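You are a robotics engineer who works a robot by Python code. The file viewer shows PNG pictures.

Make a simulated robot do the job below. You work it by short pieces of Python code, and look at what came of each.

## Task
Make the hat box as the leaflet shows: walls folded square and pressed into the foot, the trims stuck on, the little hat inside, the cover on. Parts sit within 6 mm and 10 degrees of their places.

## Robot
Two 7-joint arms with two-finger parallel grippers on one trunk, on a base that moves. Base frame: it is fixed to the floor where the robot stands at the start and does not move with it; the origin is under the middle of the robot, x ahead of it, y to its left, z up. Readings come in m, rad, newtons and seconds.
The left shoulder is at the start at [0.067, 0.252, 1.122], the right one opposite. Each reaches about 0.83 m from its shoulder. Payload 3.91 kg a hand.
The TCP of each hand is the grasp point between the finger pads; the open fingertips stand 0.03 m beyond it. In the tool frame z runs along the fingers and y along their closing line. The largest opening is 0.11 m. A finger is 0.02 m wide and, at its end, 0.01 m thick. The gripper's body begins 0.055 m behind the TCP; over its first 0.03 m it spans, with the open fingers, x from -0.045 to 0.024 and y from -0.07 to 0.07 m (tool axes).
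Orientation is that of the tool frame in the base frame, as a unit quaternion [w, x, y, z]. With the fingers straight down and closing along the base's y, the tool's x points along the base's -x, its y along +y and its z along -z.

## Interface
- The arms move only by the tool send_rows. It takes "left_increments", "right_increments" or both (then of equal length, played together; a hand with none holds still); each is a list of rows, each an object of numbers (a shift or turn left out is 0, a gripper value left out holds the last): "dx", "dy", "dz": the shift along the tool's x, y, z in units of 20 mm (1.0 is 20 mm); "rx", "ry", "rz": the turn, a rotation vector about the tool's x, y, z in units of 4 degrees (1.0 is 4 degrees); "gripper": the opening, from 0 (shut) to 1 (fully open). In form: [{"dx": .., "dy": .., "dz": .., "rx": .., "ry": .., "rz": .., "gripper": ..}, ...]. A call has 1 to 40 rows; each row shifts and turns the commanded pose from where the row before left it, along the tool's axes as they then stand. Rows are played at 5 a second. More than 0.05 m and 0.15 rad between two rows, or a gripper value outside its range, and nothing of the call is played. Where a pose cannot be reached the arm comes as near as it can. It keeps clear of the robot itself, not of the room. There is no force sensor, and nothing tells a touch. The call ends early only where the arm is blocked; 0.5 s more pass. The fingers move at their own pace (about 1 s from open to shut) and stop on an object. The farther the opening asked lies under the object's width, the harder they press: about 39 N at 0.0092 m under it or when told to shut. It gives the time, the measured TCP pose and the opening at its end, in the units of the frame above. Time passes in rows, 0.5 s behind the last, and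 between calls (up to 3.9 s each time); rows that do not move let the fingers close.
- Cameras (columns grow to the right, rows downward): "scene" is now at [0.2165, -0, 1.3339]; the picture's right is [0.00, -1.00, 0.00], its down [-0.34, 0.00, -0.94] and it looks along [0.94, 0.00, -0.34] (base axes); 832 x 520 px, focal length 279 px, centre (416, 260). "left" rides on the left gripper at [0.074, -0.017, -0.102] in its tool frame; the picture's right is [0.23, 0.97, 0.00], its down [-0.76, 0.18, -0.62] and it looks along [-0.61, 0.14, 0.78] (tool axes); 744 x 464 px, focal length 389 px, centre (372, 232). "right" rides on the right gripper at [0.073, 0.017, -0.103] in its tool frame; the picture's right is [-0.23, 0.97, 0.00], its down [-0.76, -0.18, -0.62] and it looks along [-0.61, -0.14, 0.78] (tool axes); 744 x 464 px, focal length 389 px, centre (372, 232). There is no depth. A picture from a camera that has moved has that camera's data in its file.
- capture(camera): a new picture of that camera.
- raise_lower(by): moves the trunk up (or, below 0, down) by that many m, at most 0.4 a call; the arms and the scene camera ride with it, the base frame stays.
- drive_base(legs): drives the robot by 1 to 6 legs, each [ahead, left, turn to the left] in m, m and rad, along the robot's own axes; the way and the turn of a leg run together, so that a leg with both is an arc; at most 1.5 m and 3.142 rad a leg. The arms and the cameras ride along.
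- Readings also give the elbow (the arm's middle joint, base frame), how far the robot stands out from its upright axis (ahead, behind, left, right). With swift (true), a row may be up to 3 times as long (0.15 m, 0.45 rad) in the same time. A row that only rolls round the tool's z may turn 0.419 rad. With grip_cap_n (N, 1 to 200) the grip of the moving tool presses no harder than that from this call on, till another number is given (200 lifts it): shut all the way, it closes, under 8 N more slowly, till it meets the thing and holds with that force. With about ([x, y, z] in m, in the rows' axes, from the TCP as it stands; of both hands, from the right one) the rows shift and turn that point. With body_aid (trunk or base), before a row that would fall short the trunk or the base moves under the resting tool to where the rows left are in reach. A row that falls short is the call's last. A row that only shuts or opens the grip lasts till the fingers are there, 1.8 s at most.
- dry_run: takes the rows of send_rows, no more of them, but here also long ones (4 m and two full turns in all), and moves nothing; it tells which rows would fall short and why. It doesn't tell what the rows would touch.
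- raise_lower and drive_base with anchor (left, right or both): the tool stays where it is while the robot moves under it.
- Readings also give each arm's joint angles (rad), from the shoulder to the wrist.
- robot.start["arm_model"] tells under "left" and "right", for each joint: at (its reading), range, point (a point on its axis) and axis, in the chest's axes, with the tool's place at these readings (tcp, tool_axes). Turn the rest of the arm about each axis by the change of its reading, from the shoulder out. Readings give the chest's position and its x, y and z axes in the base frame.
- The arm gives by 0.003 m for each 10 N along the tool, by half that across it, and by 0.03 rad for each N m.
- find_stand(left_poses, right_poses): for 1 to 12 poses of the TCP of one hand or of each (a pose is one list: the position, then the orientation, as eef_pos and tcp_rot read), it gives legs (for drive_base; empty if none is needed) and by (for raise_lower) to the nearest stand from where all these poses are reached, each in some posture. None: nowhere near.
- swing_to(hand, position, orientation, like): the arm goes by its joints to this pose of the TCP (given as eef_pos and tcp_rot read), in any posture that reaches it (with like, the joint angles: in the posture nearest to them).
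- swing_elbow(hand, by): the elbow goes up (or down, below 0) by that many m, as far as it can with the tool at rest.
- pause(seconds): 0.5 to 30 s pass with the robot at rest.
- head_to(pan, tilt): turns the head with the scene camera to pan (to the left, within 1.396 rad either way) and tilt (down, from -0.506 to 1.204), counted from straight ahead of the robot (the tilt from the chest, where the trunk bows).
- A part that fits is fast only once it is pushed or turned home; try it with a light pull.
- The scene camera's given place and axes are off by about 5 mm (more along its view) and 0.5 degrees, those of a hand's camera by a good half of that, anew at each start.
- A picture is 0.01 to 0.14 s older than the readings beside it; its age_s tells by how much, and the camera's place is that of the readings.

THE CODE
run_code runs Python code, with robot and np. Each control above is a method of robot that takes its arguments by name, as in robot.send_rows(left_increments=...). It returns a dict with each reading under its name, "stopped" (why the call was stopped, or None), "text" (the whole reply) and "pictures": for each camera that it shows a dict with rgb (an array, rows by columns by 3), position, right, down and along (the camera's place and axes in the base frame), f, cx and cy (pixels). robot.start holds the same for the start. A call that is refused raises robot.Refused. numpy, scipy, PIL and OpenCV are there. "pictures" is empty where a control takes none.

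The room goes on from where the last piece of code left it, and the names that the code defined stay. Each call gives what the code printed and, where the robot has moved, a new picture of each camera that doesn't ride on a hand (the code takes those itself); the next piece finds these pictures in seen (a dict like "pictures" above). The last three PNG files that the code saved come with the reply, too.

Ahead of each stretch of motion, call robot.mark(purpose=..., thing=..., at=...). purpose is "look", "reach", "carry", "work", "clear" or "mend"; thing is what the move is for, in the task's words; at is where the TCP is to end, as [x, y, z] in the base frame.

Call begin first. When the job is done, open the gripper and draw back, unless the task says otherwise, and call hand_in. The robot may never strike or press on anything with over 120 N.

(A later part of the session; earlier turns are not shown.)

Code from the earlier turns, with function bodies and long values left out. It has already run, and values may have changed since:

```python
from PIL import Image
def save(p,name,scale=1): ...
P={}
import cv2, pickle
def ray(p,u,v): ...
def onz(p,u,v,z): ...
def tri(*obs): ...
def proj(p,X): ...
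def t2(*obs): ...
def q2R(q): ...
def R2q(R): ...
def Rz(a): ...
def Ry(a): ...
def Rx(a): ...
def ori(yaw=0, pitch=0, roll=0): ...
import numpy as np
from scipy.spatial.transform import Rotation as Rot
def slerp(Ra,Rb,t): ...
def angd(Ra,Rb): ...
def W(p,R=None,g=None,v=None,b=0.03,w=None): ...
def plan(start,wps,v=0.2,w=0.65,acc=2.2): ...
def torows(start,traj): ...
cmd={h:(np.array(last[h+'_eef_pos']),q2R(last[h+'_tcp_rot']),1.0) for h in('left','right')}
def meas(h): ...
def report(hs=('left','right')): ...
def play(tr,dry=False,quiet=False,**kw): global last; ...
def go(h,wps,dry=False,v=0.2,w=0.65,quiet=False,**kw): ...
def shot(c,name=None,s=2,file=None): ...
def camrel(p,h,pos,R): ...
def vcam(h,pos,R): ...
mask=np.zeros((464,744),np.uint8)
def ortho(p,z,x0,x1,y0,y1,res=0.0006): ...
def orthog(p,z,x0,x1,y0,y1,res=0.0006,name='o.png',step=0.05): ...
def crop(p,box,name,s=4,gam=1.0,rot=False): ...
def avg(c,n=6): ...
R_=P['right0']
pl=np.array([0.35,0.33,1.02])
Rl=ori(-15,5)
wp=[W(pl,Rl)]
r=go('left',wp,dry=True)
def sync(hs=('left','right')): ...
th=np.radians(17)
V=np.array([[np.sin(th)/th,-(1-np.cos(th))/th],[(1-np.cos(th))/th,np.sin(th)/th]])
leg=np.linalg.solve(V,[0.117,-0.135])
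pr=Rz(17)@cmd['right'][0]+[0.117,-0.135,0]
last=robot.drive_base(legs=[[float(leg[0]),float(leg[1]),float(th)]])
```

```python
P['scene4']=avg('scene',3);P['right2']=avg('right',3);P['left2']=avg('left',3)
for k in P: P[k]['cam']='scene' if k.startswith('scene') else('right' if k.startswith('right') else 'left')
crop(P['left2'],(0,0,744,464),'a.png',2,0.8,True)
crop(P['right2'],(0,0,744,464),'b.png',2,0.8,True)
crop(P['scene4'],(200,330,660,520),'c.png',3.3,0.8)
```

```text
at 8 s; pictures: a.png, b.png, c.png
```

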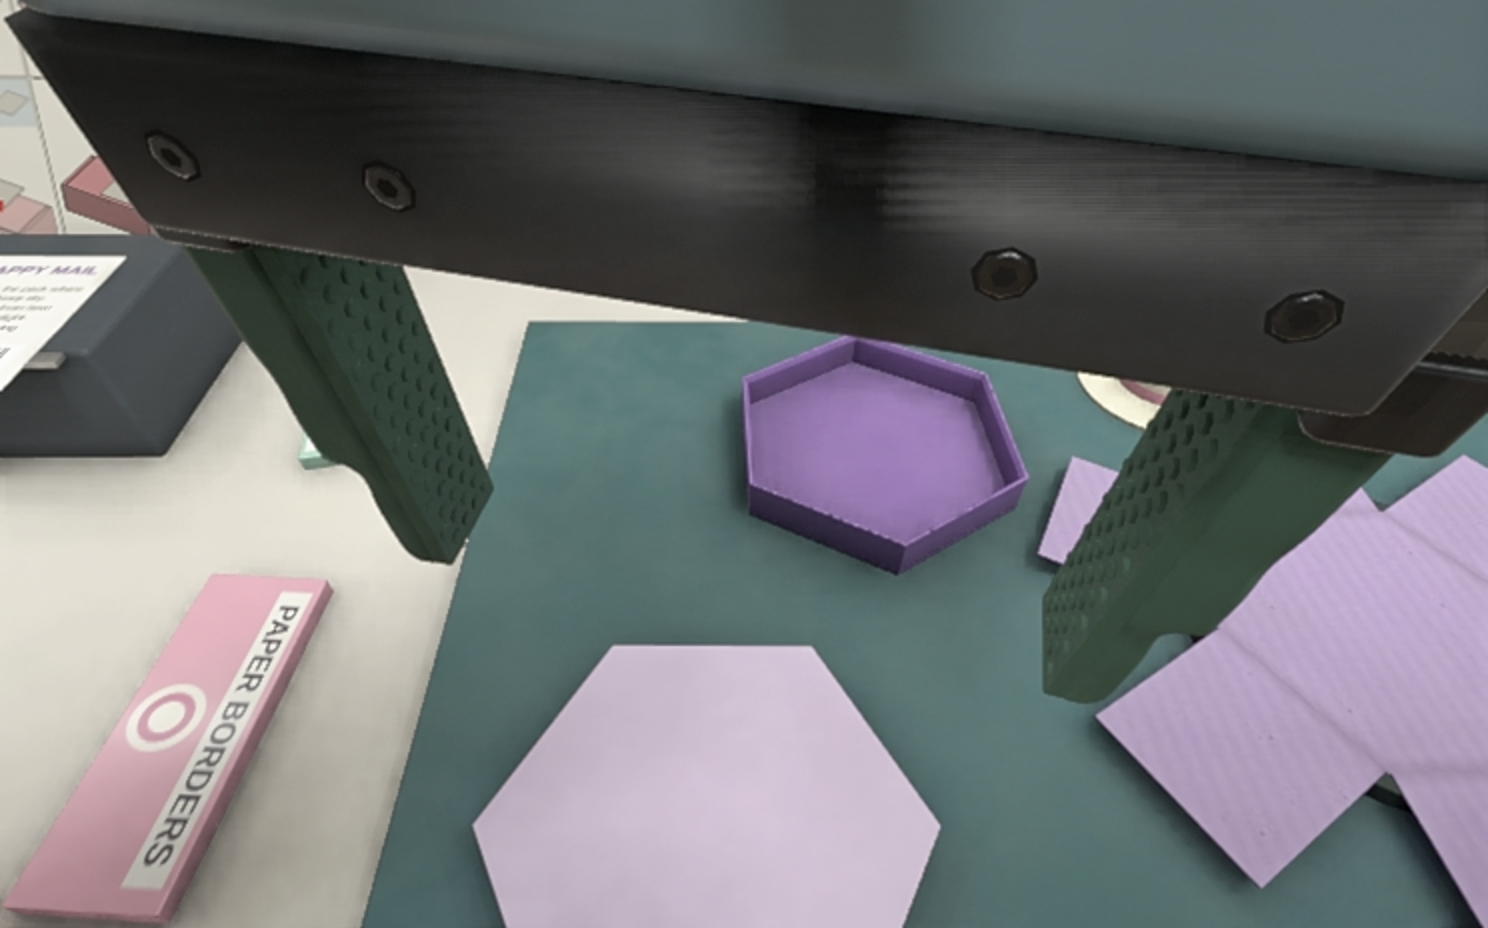

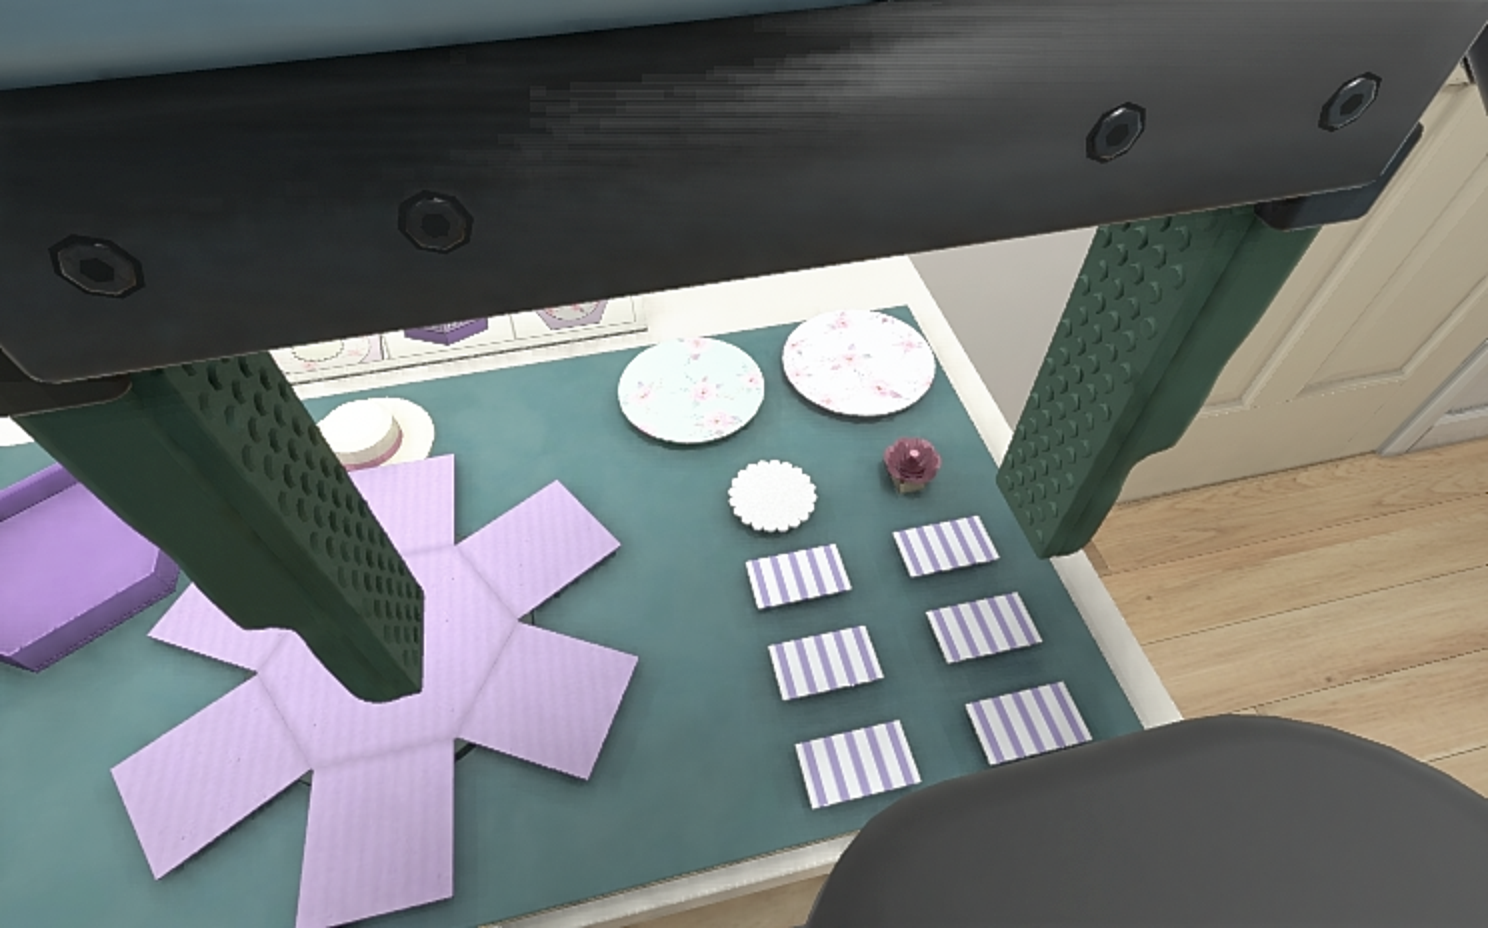

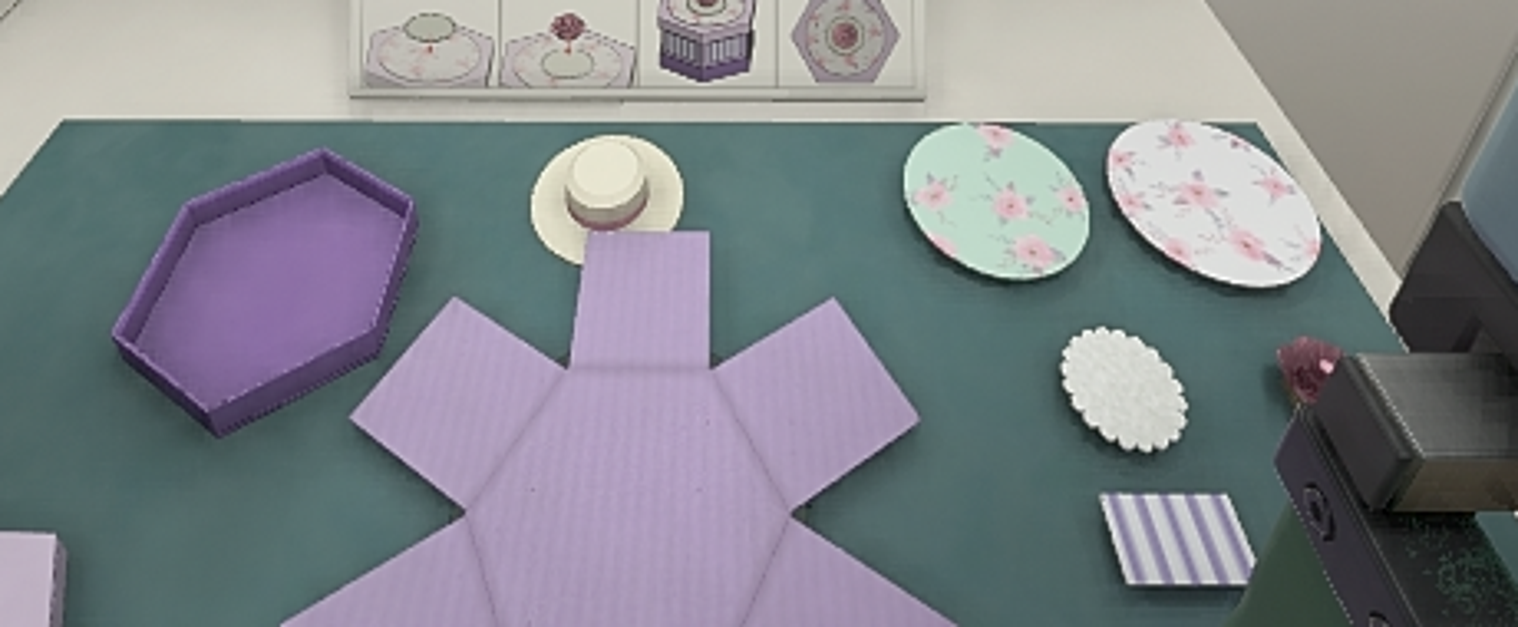

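```python
from scipy.optimize import least_squares
from scipy.ndimage import map_coordinates, gaussian_filter
TR=Rz(-17)
def toT(p): return TR@np.asarray(p,float)
def toB(p): return TR.T@np.asarray(p,float)
def picT(p):
    if p.get('T'): return p
    q=dict(p)
    for k in('position','right','down','along'): q[k]=TR@np.asarray(p[k],float)
    q['T']=True;return q
for k in P: P[k]=picT(P[k])
def meas(h): return toT(last[h+'_eef_pos']),TR@q2R(last[h+'_tcp_rot'])
sync()
def mark(purpose,thing,at): robot.mark(purpose=purpose,thing=thing,at=[round(float(a),4) for a in toB(at)])
CAL={c:np.zeros(6) for c in('left','right','scene')}
def cal(p,x=None):
    x=CAL[p['cam']] if x is None else x
    M=np.stack([p['right'],p['down'],p['along']],1)
    U,_,Vt=np.linalg.svd(M);M=U@Vt
    q=dict(p);q['position']=p['position']+M@x[:3];M2=M@Rot.from_rotvec(x[3:]).as_matrix()
    q['right'],q['down'],q['along']=M2.T;q['cx']=p['cx']-0.5;q['cy']=p['cy']-0.5
    return q
def snap(c,name=None,n=3):
    p=picT(avg(c,n));p['cam']=c
    if c!='scene': p['tcp']=meas(c);p['grip']=last[c+'_grip_width']
    if name:P[name]=p
    return p
maskR=np.zeros((464,744),np.uint8)
for poly in ([(165,700),(305,485),(350,460),(405,370),(450,365),(495,440),(395,700)],[(1062,230),(1130,222),(1200,290),(1255,295),(1488,500),(1488,560),(1215,580),(1062,335)],[(0,780),(120,700),(395,690),(1360,520),(1488,500),(1488,928),(0,928)]):
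    cv2.fillPoly(maskR,[(np.array(poly)/2).astype(np.int32)],1)
MASK={'left':cv2.dilate(mask,np.ones((11,11))),'right':cv2.dilate(maskR,np.ones((11,11)))}
def seg(a,b,n=10,m=0.1):
    a=np.asarray(a,float);b=np.asarray(b,float);t=np.linspace(m,1-m,n)[:,None]
    return a+(b-a)*t,np.tile((b-a)/np.linalg.norm(b-a),(n,1))
def cat(L): return np.concatenate([l[0] for l in L]),np.concatenate([l[1] for l in L])
def dirv(a): return np.array([np.cos(np.radians(a)),np.sin(np.radians(a)),0.])
def m_net(x):
    c=np.array(x[:3]);a,ro,hw,ri=x[3],x[4],x[5],0.066;L=[]
    for k in range(6):
        n=dirv(a+60*k);t=dirv(a+60*k+90)
        L+=[seg(c+n*ri-t*hw,c+n*ro-t*hw),seg(c+n*ro-t*hw,c+n*ro+t*hw),seg(c+n*ro+t*hw,c+n*ri+t*hw)]
    return cat(L)
def m_hex(x):
    c=np.array(x[:3]);V=[c+dirv(x[3]+30+60*k)*x[4]/np.cos(np.pi/6) for k in range(7)]
    return cat([seg(V[k],V[k+1],12) for k in range(6)])
def m_circ(x):
    A=np.arange(0,360,6.);return np.array([np.array(x[:3])+x[3]*dirv(a) for a in A]),np.array([dirv(a+90) for a in A])
def m_rect(x):
    c=np.array(x[:3]);n=dirv(x[3])*x[4]/2;t=dirv(x[3]+90)*x[5]/2
    V=[c+n-t,c+n+t,c-n+t,c-n-t,c+n-t]
    return cat([seg(V[k],V[k+1],10) for k in range(4)])
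def m_mat(x):
    z=x[0];V=[[x[1],x[3],z],[x[2],x[3],z],[x[2],x[4],z],[x[1],x[4],z],[x[1],x[3],z]];V=[Rz(x[5])@np.array(v) for v in V]
    return cat([seg(V[k],V[k+1],40,0.02) for k in range(4)])
def edges(p,X,Tn,rng=4,pol=1,thr=8,usemask=True):
    """find edges near the projected points; pol=+1: inside (left of tangent) brighter"""
    q=cal(p);uv=proj(q,X);t=proj(q,X+Tn*1e-3)-uv;t/=np.linalg.norm(t,axis=1)[:,None]
    n=np.stack([t[:,1],-t[:,0]],1)
    H,Wd=p['rgb'].shape[:2]
    ok=(uv[:,0]>rng+2)&(uv[:,0]<Wd-rng-3)&(uv[:,1]>rng+2)&(uv[:,1]<H-rng-3)&((X-q['position'])@q['along']>0.02)
    mk=p.get('mask',MASK.get(p['cam']) if usemask else None)
    if mk is not None: ok[ok]=mk[uv[ok,1].astype(int),uv[ok,0].astype(int)]==0
    g=p['rgb'].astype(float).mean(2) if 'chan' not in p else p['chan']
    s=np.arange(-rng-1,rng+1.01,0.25)
    pr=0
    for o in(-1,0,1):
        pts=uv[:,None,:]+n[:,None,:]*s[None,:,None]+t[:,None,:]*o
        pr=pr+map_coordinates(g,[pts[...,1],pts[...,0]],order=1,mode='nearest')/3
    d=(pr[:,6:]-pr[:,:-6]);ss=s[3:-3]
    d=d*pol if pol else np.abs(d)
    j=d.argmax(1);mx=d.max(1)
    wv=np.clip(d-0.5*mx[:,None],0,None)*(np.abs(np.arange(len(ss))[None]-j[:,None])<=6)
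    off=(wv*ss).sum(1)/np.maximum(wv.sum(1),1e-9)
    ok&=(mx>thr)&(j>0)&(j<len(ss)-1)
    return np.where(ok)[0],(uv+n*off[:,None])[ok],n[ok]
OBJ={}
def addobj(name,fn,x,pics,pol=1,sig=None,thr=15): OBJ[name]=dict(fn=fn,x=np.array(x,float),pics=list(pics),pol=pol,sig=sig,thr=thr)
PE={}
def fit(names,cams=(),rngs=(6,4,2.5,2),verbose=True,pose_sig=None):
    for rng in rngs:
        obs=[]
        for nm in names:
            o=OBJ[nm];X,Tn=o['fn'](o['x'])
            for k in o['pics']:
                i,e,n=edges(P[k],X,Tn,rng,o['pol'],o['thr'])
                if 'sel' in o and len(i):
                    m=o['sel'](X[i],Tn[i],cal(P[k]),i);i,e,n=i[m],e[m],n[m]
                if len(i)>=4: obs.append((nm,k,i,e,n))
        x0=np.concatenate([OBJ[nm]['x'] for nm in names]+[CAL[c] for c in cams])
        def unpack(x):
            d={};i=0
            for nm in names: l=len(OBJ[nm]['x']);d[nm]=x[i:i+l];i+=l
            for c in cams: d[c]=x[i:i+6];i+=6
            return d
        def res(x,parts=False):
            d=unpack(x);Xs={nm:OBJ[nm]['fn'](d[nm])[0] for nm in names};Q={};R=[]
            for nm,k,i,e,n in obs:
                if k not in Q:Q[k]=cal(P[k],d.get(P[k]['cam']))
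                R.append(((proj(Q[k],Xs[nm][i])-e)*n).sum(1))
            if parts:return R
            for c in cams:
                s=1.0 if c=='scene' else 0.55
                R.append(d[c]/np.array([.005,.005,.008,.009,.009,.009])/s*1.0)
            for nm in names:
                o=OBJ[nm]
                if o['sig'] is not None:
                    o.setdefault('x0',o['x'].copy());R.append((d[nm]-o['x0'])/np.array(o['sig']))
                else: R.append((d[nm]-o['x'])*1e-1)
            return np.concatenate(R)
        sol=least_squares(res,x0,loss='soft_l1',f_scale=0.4,x_scale='jac',max_nfev=12)
        d=unpack(sol.x)
        for nm in names:OBJ[nm]['x']=d[nm].copy()
        for c in cams:CAL[c]=d[c].copy()
    if verbose:
        R=res(sol.x,True)
        for nm in names: print(nm,OBJ[nm]['x'],' '.join('%s:%d/%.2f'%(o[1],len(r),np.median(np.abs(r))) for o,r in zip(obs,R) if o[0]==nm))
        for c in cams: print(c,'mm',CAL[c][:3]*1000,'deg',np.degrees(CAL[c][3:]))
def overlay(k,names=None,name='a.png',s=2,box=None,extra=(),gam=0.8,rot=None):
    p=P[k] if isinstance(k,str) else k;q=cal(p)
    box=box or(0,0,p['rgb'].shape[1],p['rgb'].shape[0])
    a=((p['rgb'][box[1]:box[3],box[0]:box[2]]/255.)**gam*255).astype(np.uint8)
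    im=cv2.resize(a,None,fx=s,fy=s,interpolation=cv2.INTER_CUBIC)
    pts=[OBJ[nm]['fn'](OBJ[nm]['x'])[0] for nm in(names if names is not None else OBJ)]+[np.atleast_2d(e) for e in extra]
    for X in pts:
        X=X[(X-q['position'])@q['along']>0.01]
        for u,v in (proj(q,X)-box[:2]+0.5)*s-0.5:
            if abs(u)<5000 and abs(v)<5000: cv2.circle(im,(int(round(u*4)),int(round(v*4))),6,(255,0,0),-1,cv2.LINE_AA,2)
    if (p['cam']!='scene' if rot is None else rot): im=im[::-1,::-1]
    Image.fromarray(im).save(name)
ALL=['left0','left1','left2','right0','right2','scene3','scene4']
addobj('net',m_net,list(toT([0.528,0.031,0.826]))+[0,0.143,0.036],ALL)
addobj('cover',m_hex,list(toT([0.365,0.288,0.833]))+[0,0.069],['left0','left1','left2','scene3','scene4'])
addobj('green',m_circ,list(toT([0.756,-0.125,0.826]))+[0.056],['right0','right2','scene3','scene4'])
addobj('pink',m_circ,list(toT([0.795,-0.256,0.826]))+[0.061],['left0','right2','scene3','scene4'])
for i,(x,y) in enumerate([(0.589,-0.211),(0.531,-0.228),(0.474,-0.245),(0.617,-0.306),(0.560,-0.323),(0.502,-0.341)]):
    addobj('p%d'%i,m_rect,list(toT([x,y,0.826]))+[0,0.034,0.06],['left0','right0','right2','scene3','scene4'][:5 if i<1 else 4],thr=30)
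fit(list(OBJ),cams=('left','right','scene'))
overlay('left2',name='a.png');overlay('right2',name='b.png');overlay('scene3',name='c.png',box=(120,290,680,520),s=2.7)
```

```text
net [ 0.5151 -0.1259  0.8236 -0.3947  0.1457  0.0372] left0:129/0.10 left1:51/0.48 left2:57/0.47 right0:118/0.32 right2:145/0.18 scene3:157/0.06 scene4:102/0.09
cover [ 0.4348  0.1755  0.8288 -1.4441  0.0724] left0:37/0.03 left1:46/0.33 left2:46/0.19 scene3:22/0.06 scene4:21/0.09
green [ 0.6845 -0.3431  0.8256  0.0563] right2:56/0.12 scene3:57/0.10 scene4:60/0.10
pink [ 0.6834 -0.4782  0.826   0.0603] left0:16/0.10 right2:52/0.11 scene3:59/0.10 scene4:60/0.09
p0 [ 0.5038 -0.377   0.826  -0.3296  0.0347  0.061 ] left0:40/0.10 right0:40/0.09 right2:40/0.09 scene3:40/0.05 scene4:38/0.16
p1 [ 0.4438 -0.3767  0.8257 -0.3307  0.0347  0.0609] left0:21/0.11 right0:40/0.11 right2:40/0.08 scene3:40/0.04
p2 [ 0.3837 -0.3763  0.8256 -0.3147  0.0346  0.0608] right0:40/0.13 right2:40/0.10 scene3:40/0.06
p3 [ 0.5037 -0.4778  0.825  -0.2099  0.035   0.0612] right0:40/0.09 right2:40/0.07 scene3:40/0.08
p4 [ 0.4434 -0.4775  0.825  -0.2914  0.0349  0.0612] right0:40/0.10 right2:40/0.09 scene3:40/0.08
p5 [ 0.3831 -0.477   0.8252 -0.3532  0.0347  0.0612] right0:39/0.08 right2:40/0.07 scene3:24/0.07
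left mm [ 1.9918  0.0856 -4.5899] deg [-0.2508 -0.1446 -0.1205]
right mm [-0.8629  0.8822  2.8941] deg [-0.2033 -0.1905  0.1705]
scene mm [-0.034  -0.4159  4.3492] deg [-0.0887  0.1617  0.0304]
at 8 s; pictures: a.png, b.png, c.png
```

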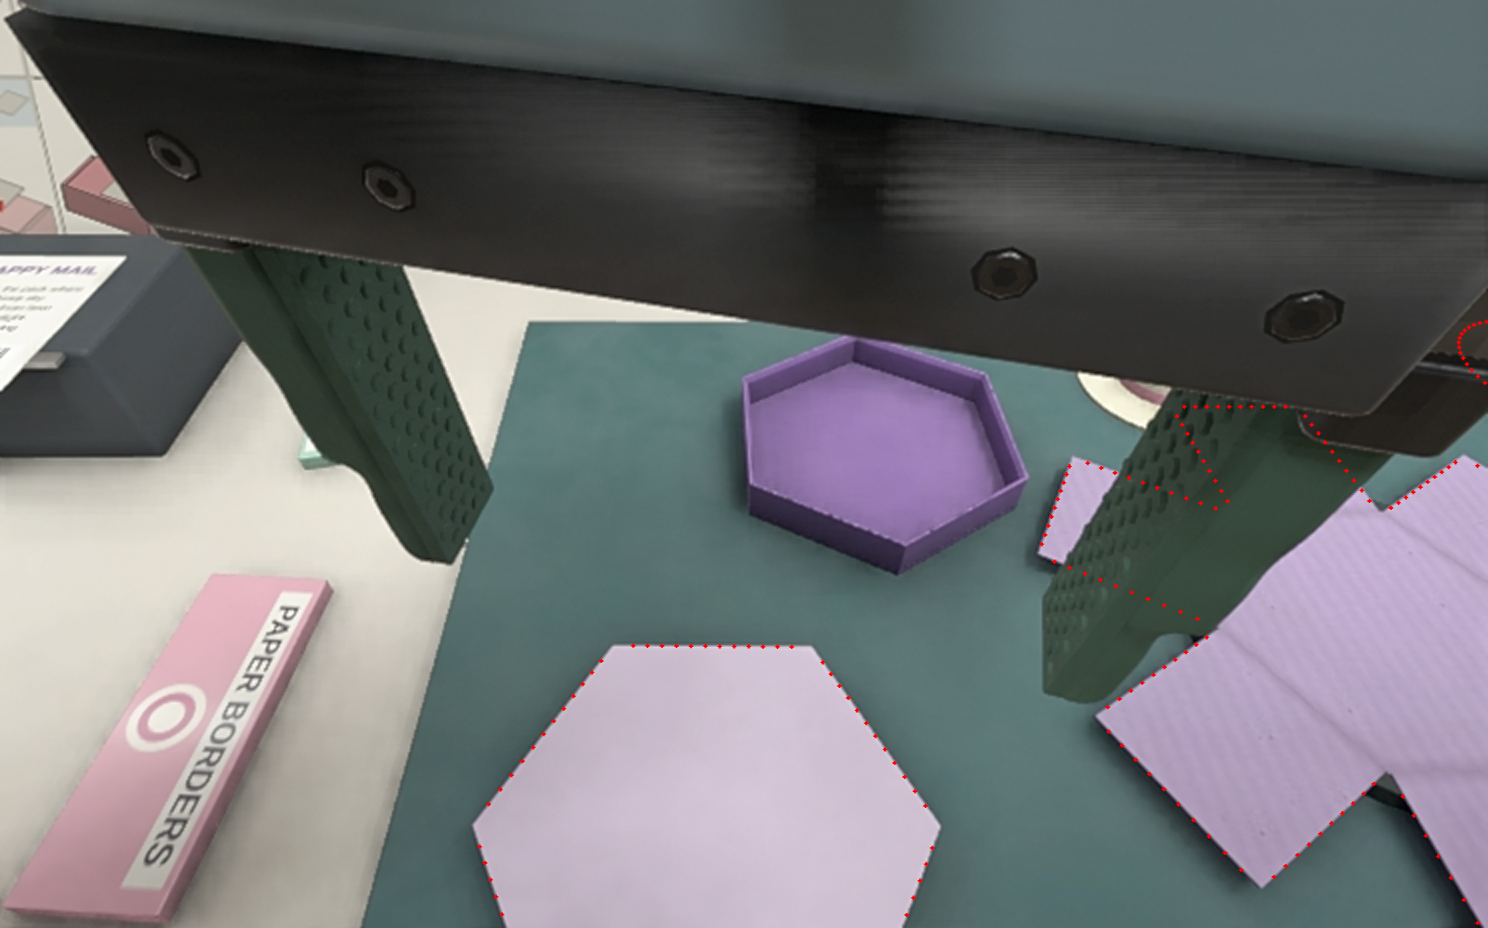

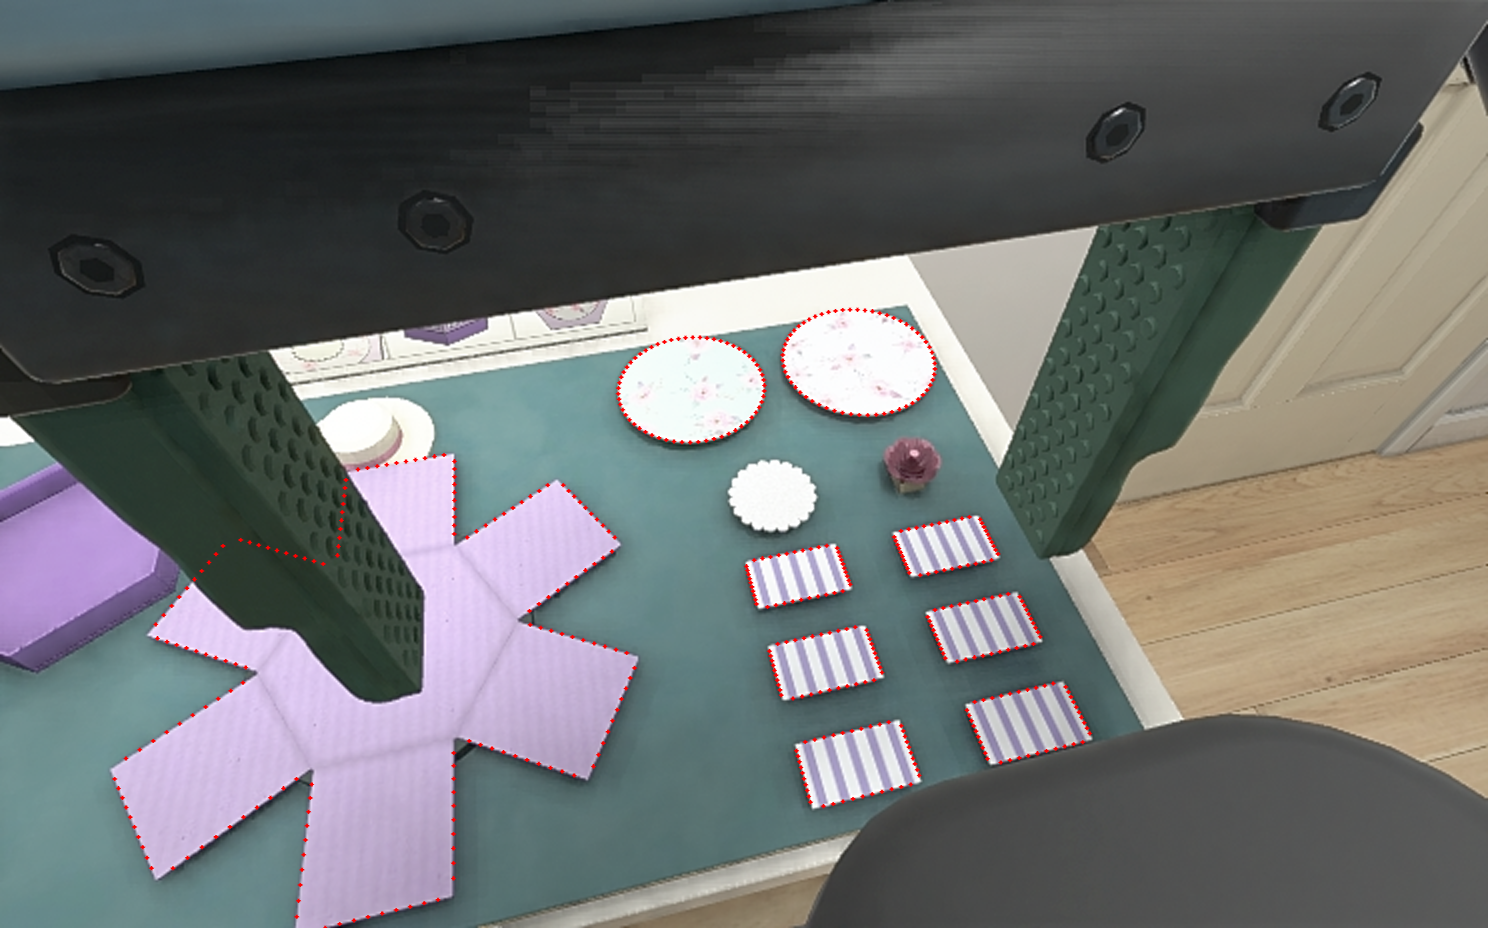

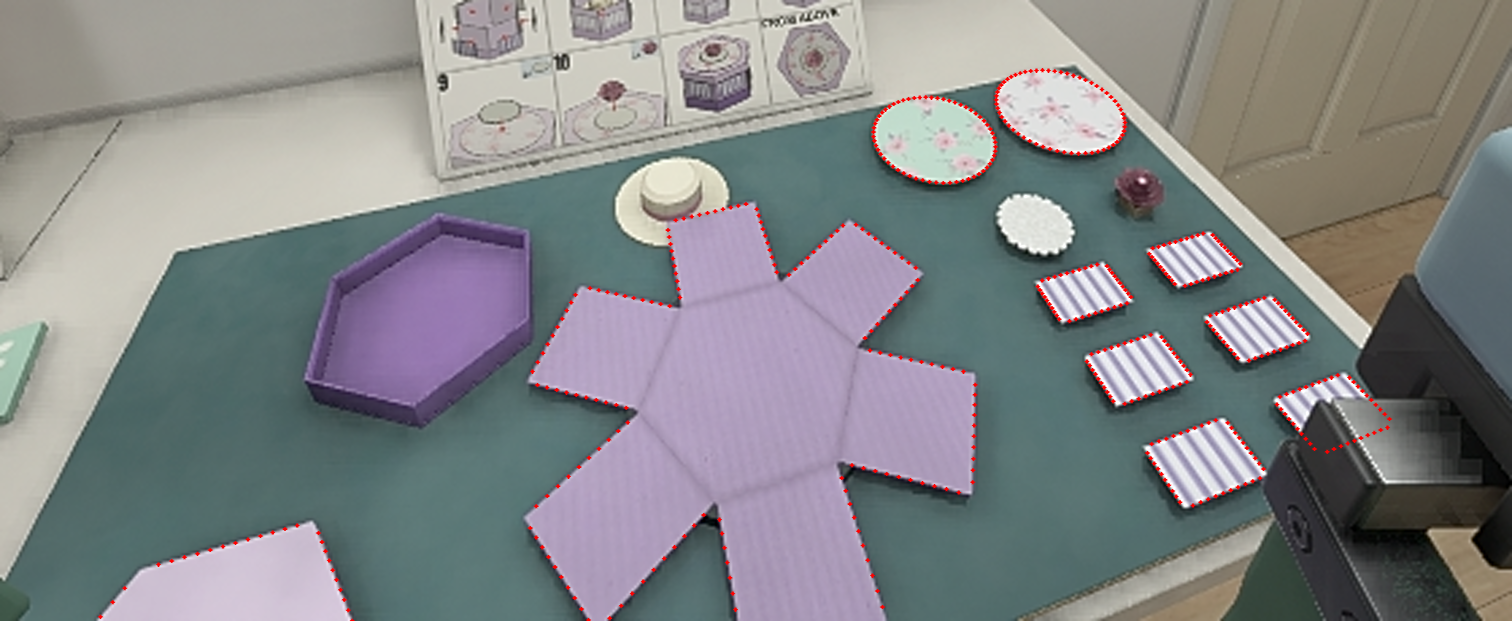

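```python
def pz(k,u,v,z): return onz(cal(P[k]),u,v,z)
def r2(u,v): return 743.5-(u+0.5)/2+0.0,463.5-(v+0.5)/2   # from 2x rotated view
def trik(*obs): return tri(*[(cal(P[k]),u,v) for k,u,v in obs])
print('mat corner',trik(('left2',*r2(529,322)),('scene4',200+62/3.3-.5,330+121/3.3-.5),('scene3',120+175/2.7-.5,290+253/2.7-.5)))
print('mat corner',trik(('right2',*r2(908,305)),('scene4',200+1256/3.3-.5,330+122/3.3-.5)))
print('foot near top',trik(('left2',*r2(905,545)),('left1',*r2(908,508)),('scene4',200+212/3.3-.5,330+415/3.3-.5)))
print('foot near bottom',trik(('left2',*r2(899,574)),('left1',*r2(902,538)),('scene4',200+220/3.3-.5,330+437/3.3-.5)))
print('foot top',trik(('left2',*r2(1027,477)),('left1',*r2(988,425))))
print('foot top',trik(('left2',*r2(742,381)),('left1',*r2(697,384))))
print('foot top',trik(('left2',*r2(749,484)),('left1',*r2(744,485))))
print('rose pearl',trik(('right2',*r2(914,453)),('scene3',120+1141/2.7-.5,290+180/2.7-.5),('right0',681/2-.25,637/2-.25)))
```

```text
mat corner (array([0.7588, 0.2933, 0.811 ]), [0.3, 0.2, 0.1])
mat corner (array([ 0.7606, -0.5542,  0.8041]), [0.5, 0.5])
foot near top (array([0.5547, 0.0839, 0.833 ]), [1.1, 0.1, 1.2])
foot near bottom (array([0.5533, 0.0842, 0.813 ]), [0.6, 0.9, 0.4])
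foot top (array([0.5938, 0.0169, 0.8359]), [1.5, 1.5])
foot top (array([0.6677, 0.1568, 0.8381]), [0.1, 0.1])
foot top (array([0.5914, 0.1555, 0.8362]), [0.6, 0.6])
rose pearl (array([ 0.5708, -0.4793,  0.8412]), [0.5, 0.5, 0.4])
at 8 s; pictures: none, as the robot has not moved
```

```python
addobj('mat',m_mat,[0.811,0.76,0.34,0.293,-0.55,-0.35],ALL,pol=0,thr=25)
OBJ['mat']['sel']=lambda X,Tn,q,i:(i<40)|(i>=80)
def m_mat(x):
    z=x[0];V=[[x[2],x[3],z],[x[1],x[3],z],[x[1],x[4],z],[x[2],x[4],z]];V=[Rz(x[5])@np.array(v) for v in V]
    return cat([seg(V[k],V[k+1],40,0.02) for k in range(3)])
addobj('mat',m_mat,[0.811,0.758,0.36,0.297,-0.545,-0.35],ALL,pol=0,thr=40)
addobj('hatbrim',m_circ,[0.69,-0.095,0.813,0.047],['left0','scene3','scene4','right2'],thr=40)
addobj('doily',m_circ,[0.567,-0.376,0.826,0.029],['left0','right0','scene3','scene4','right2'],thr=40)
fit(['mat','hatbrim','doily'],rngs=(8,6,4,3))
fit(list(OBJ),cams=('left','right','scene'),rngs=(3,2))
overlay('left0',name='a.png');overlay('right2',name='b.png');overlay('scene3',name='c.png',box=(120,290,680,520),s=2.7)
```

```text
mat [ 0.81    0.7586  2.9127  0.2875 -1.6083 -0.4546] left0:24/0.13 left1:7/0.08 left2:4/0.57 right2:19/0.17 scene3:34/0.08 scene4:39/0.09
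hatbrim [ 0.6921 -0.0986  0.816   0.0484] left0:48/0.11 scene3:49/0.07 scene4:49/0.06 right2:27/0.30
doily [ 0.5691 -0.3776  0.8267  0.0298] left0:60/0.31 right0:60/0.15 scene3:60/0.09 scene4:60/0.25 right2:60/0.28
net [ 0.5148 -0.1259  0.8237 -0.4431  0.1457  0.0372] left0:128/0.09 left1:51/0.52 left2:57/0.56 right0:118/0.35 right2:145/0.17 scene3:157/0.06 scene4:102/0.09
cover [ 0.4347  0.1756  0.8289 -1.5091  0.0724] left0:37/0.04 left1:46/0.36 left2:46/0.19 scene3:22/0.06 scene4:21/0.09
green [ 0.684  -0.3434  0.8258  0.0564] right2:56/0.11 scene3:57/0.10 scene4:60/0.10
pink [ 0.6828 -0.4786  0.826   0.0604] left0:16/0.07 right2:51/0.10 scene3:59/0.10 scene4:60/0.09
p0 [ 0.5033 -0.3772  0.826  -0.3788  0.0347  0.061 ] left0:40/0.11 right0:40/0.10 right2:40/0.09 scene3:40/0.05 scene4:38/0.14
p1 [ 0.4432 -0.3767  0.8258 -0.3849  0.0347  0.061 ] left0:21/0.12 right0:40/0.11 right2:40/0.09 scene3:40/0.04
p2 [ 0.3831 -0.3763  0.8257 -0.3708  0.0346  0.0609] right0:40/0.13 right2:40/0.09 scene3:40/0.06
p3 [ 0.503  -0.4779  0.8252 -0.2644  0.035   0.0612] right0:40/0.09 right2:40/0.08 scene3:40/0.08
p4 [ 0.4427 -0.4775  0.8252 -0.3481  0.0349  0.0612] right0:40/0.10 right2:40/0.09 scene3:40/0.08
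p5 [ 0.3824 -0.477   0.8253 -0.4102  0.0348  0.0612] right0:39/0.08 right2:40/0.07 scene3:24/0.07
mat [ 0.8092  0.7591  3.0635  0.2914 -1.6376 -0.5193] left0:10/0.14 right2:8/0.12 scene3:17/0.13 scene4:21/0.17
hatbrim [ 0.6918 -0.0987  0.8159  0.0484] left0:48/0.05 scene3:49/0.05 scene4:49/0.06 right2:27/0.30
doily [ 0.5686 -0.3778  0.8266  0.0299] left0:60/0.26 right0:60/0.14 scene3:60/0.08 scene4:60/0.24 right2:60/0.29
left mm [ 2.1522  0.605  -4.5746] deg [-0.1685 -0.1793 -0.0797]
right mm [-0.9101  0.4309  2.3681] deg [-0.2206 -0.2171  0.2169]
scene mm [-0.3444 -0.4564  3.8522] deg [-0.0893  0.2214  0.0482]
at 8 s; pictures: a.png, b.png, c.png
```

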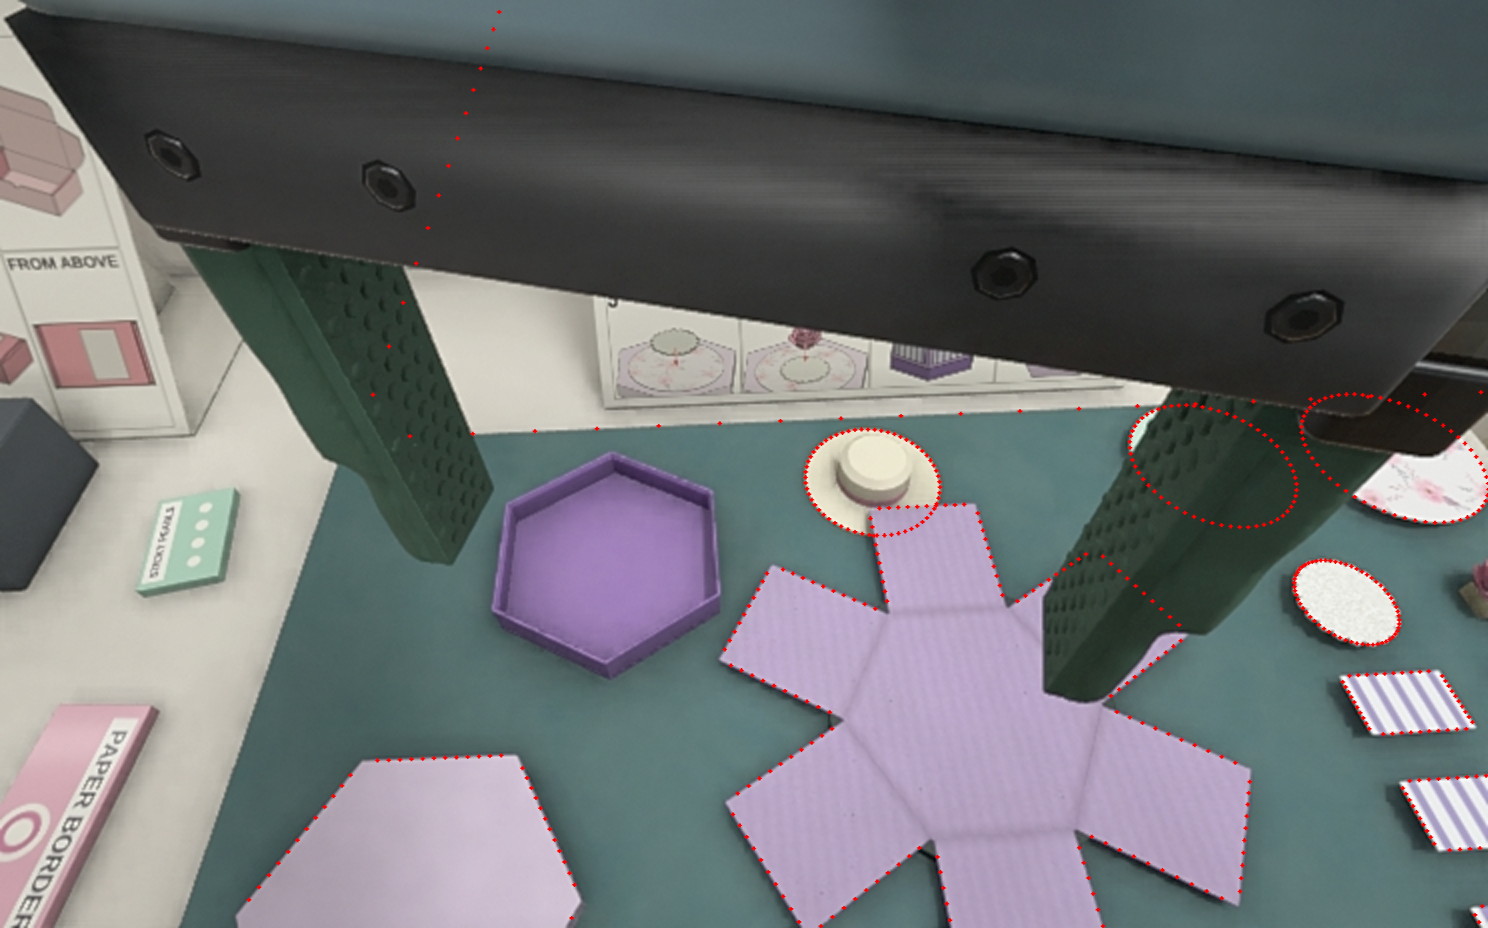

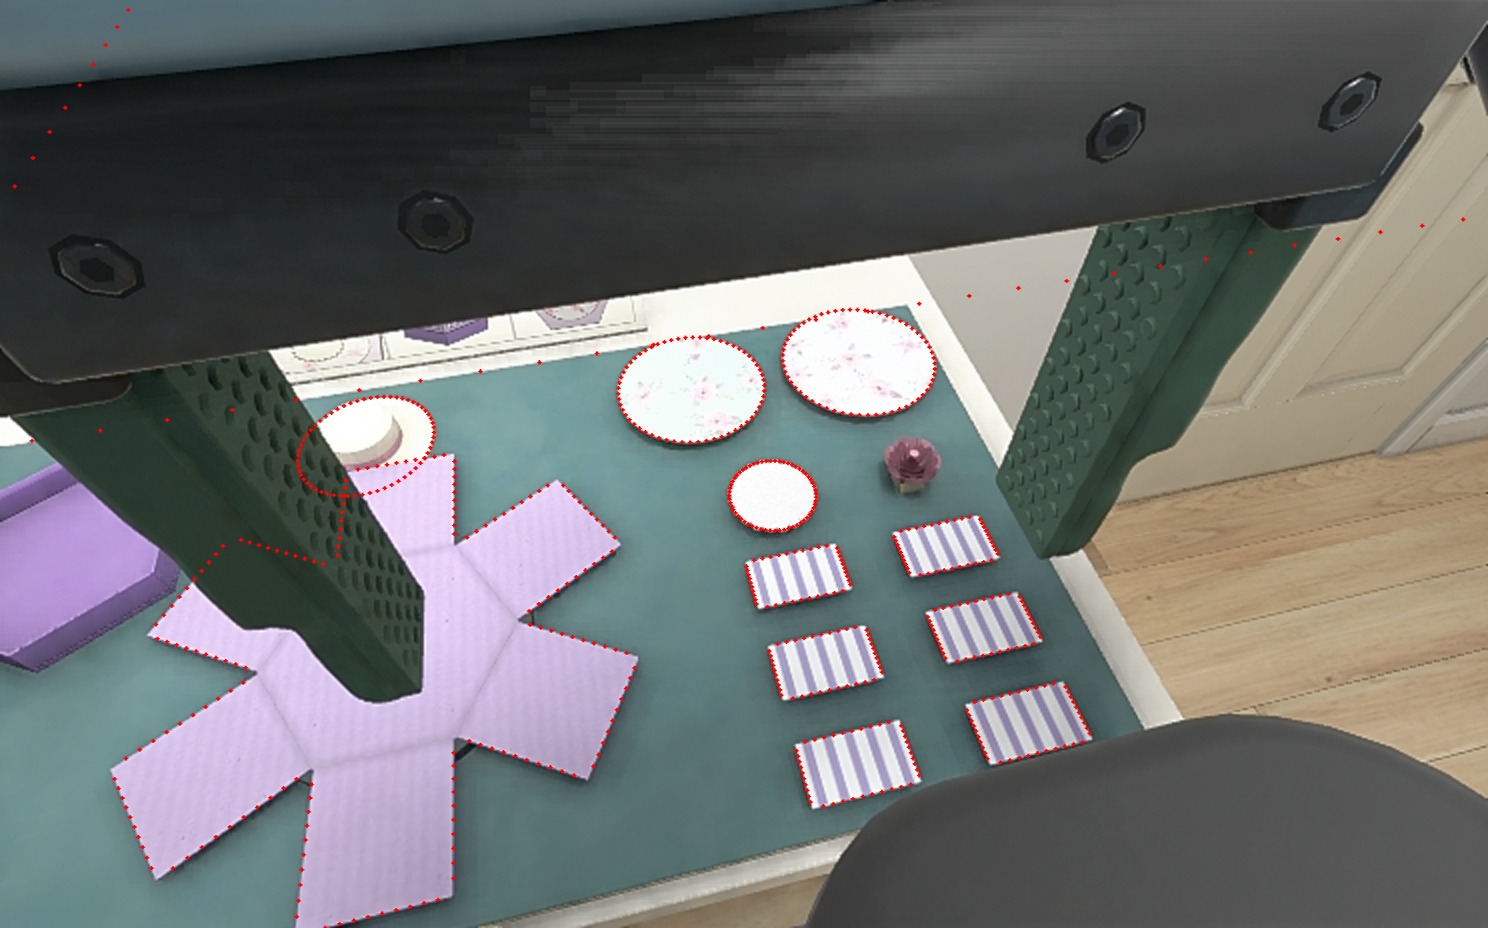

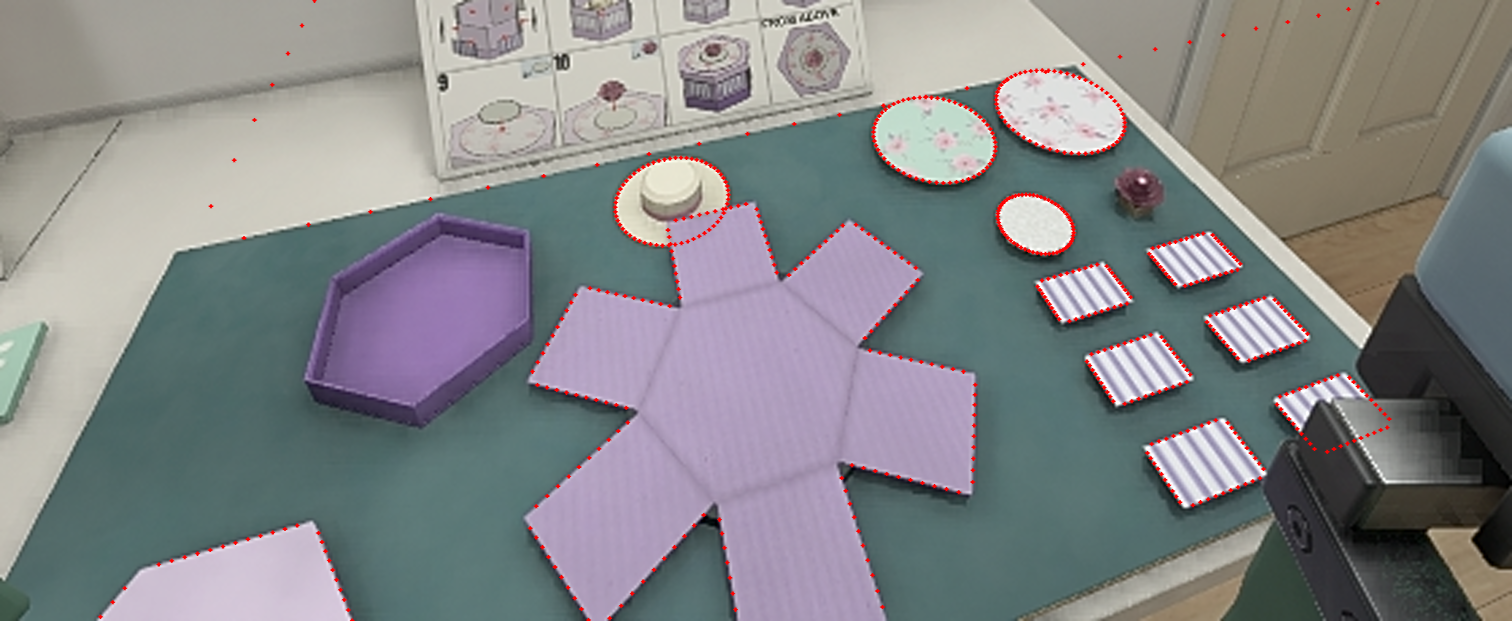

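```python
del OBJ['mat']
def toolpts(h_pose,pts): return h_pose[0]+np.asarray(pts)@h_pose[1].T
tipn=np.array([[sx*0.01,sy*0.055,0.03] for sy in(-1,1) for sx in(-1,1)])
def tipline(w=0.055):
    return np.array([[sx*0.01,sy*w,z] for sy in(-1,1) for sx in(-1,1) for z in(0.03,0.02,0.01,0,-0.01,-0.02)])
for h,k in(('left','left2'),('right','right2')): P[k]['tcp']=meas(h)
def two(k,boxes,name,s=7,extra=(),gam=0.5):
    ims=[]
    for b in boxes:
        overlay(k,[],'tmp.bmp',s,b,extra,gam,rot=False);ims.append(np.array(Image.open('tmp.bmp')))
    Image.fromarray(np.concatenate(ims,1)).save(name)
two('left2',[(150,100,250,230),(480,170,580,300)],'a.png',extra=[toolpts(meas('left'),tipline(0.0549))])
two('right2',[(160,170,260,300),(520,100,620,230)],'b.png',extra=[toolpts(meas('right'),tipline(0.0551))])
st=(toT(robot.start['left_eef_pos']),TR@q2R(robot.start['left_tcp_rot']))
overlay('scene1',[],'c.png',6,(120,230,360,380),[toolpts(st,tipline())],0.55)
```

```text
at 8 s; pictures: a.png, b.png, c.png
```

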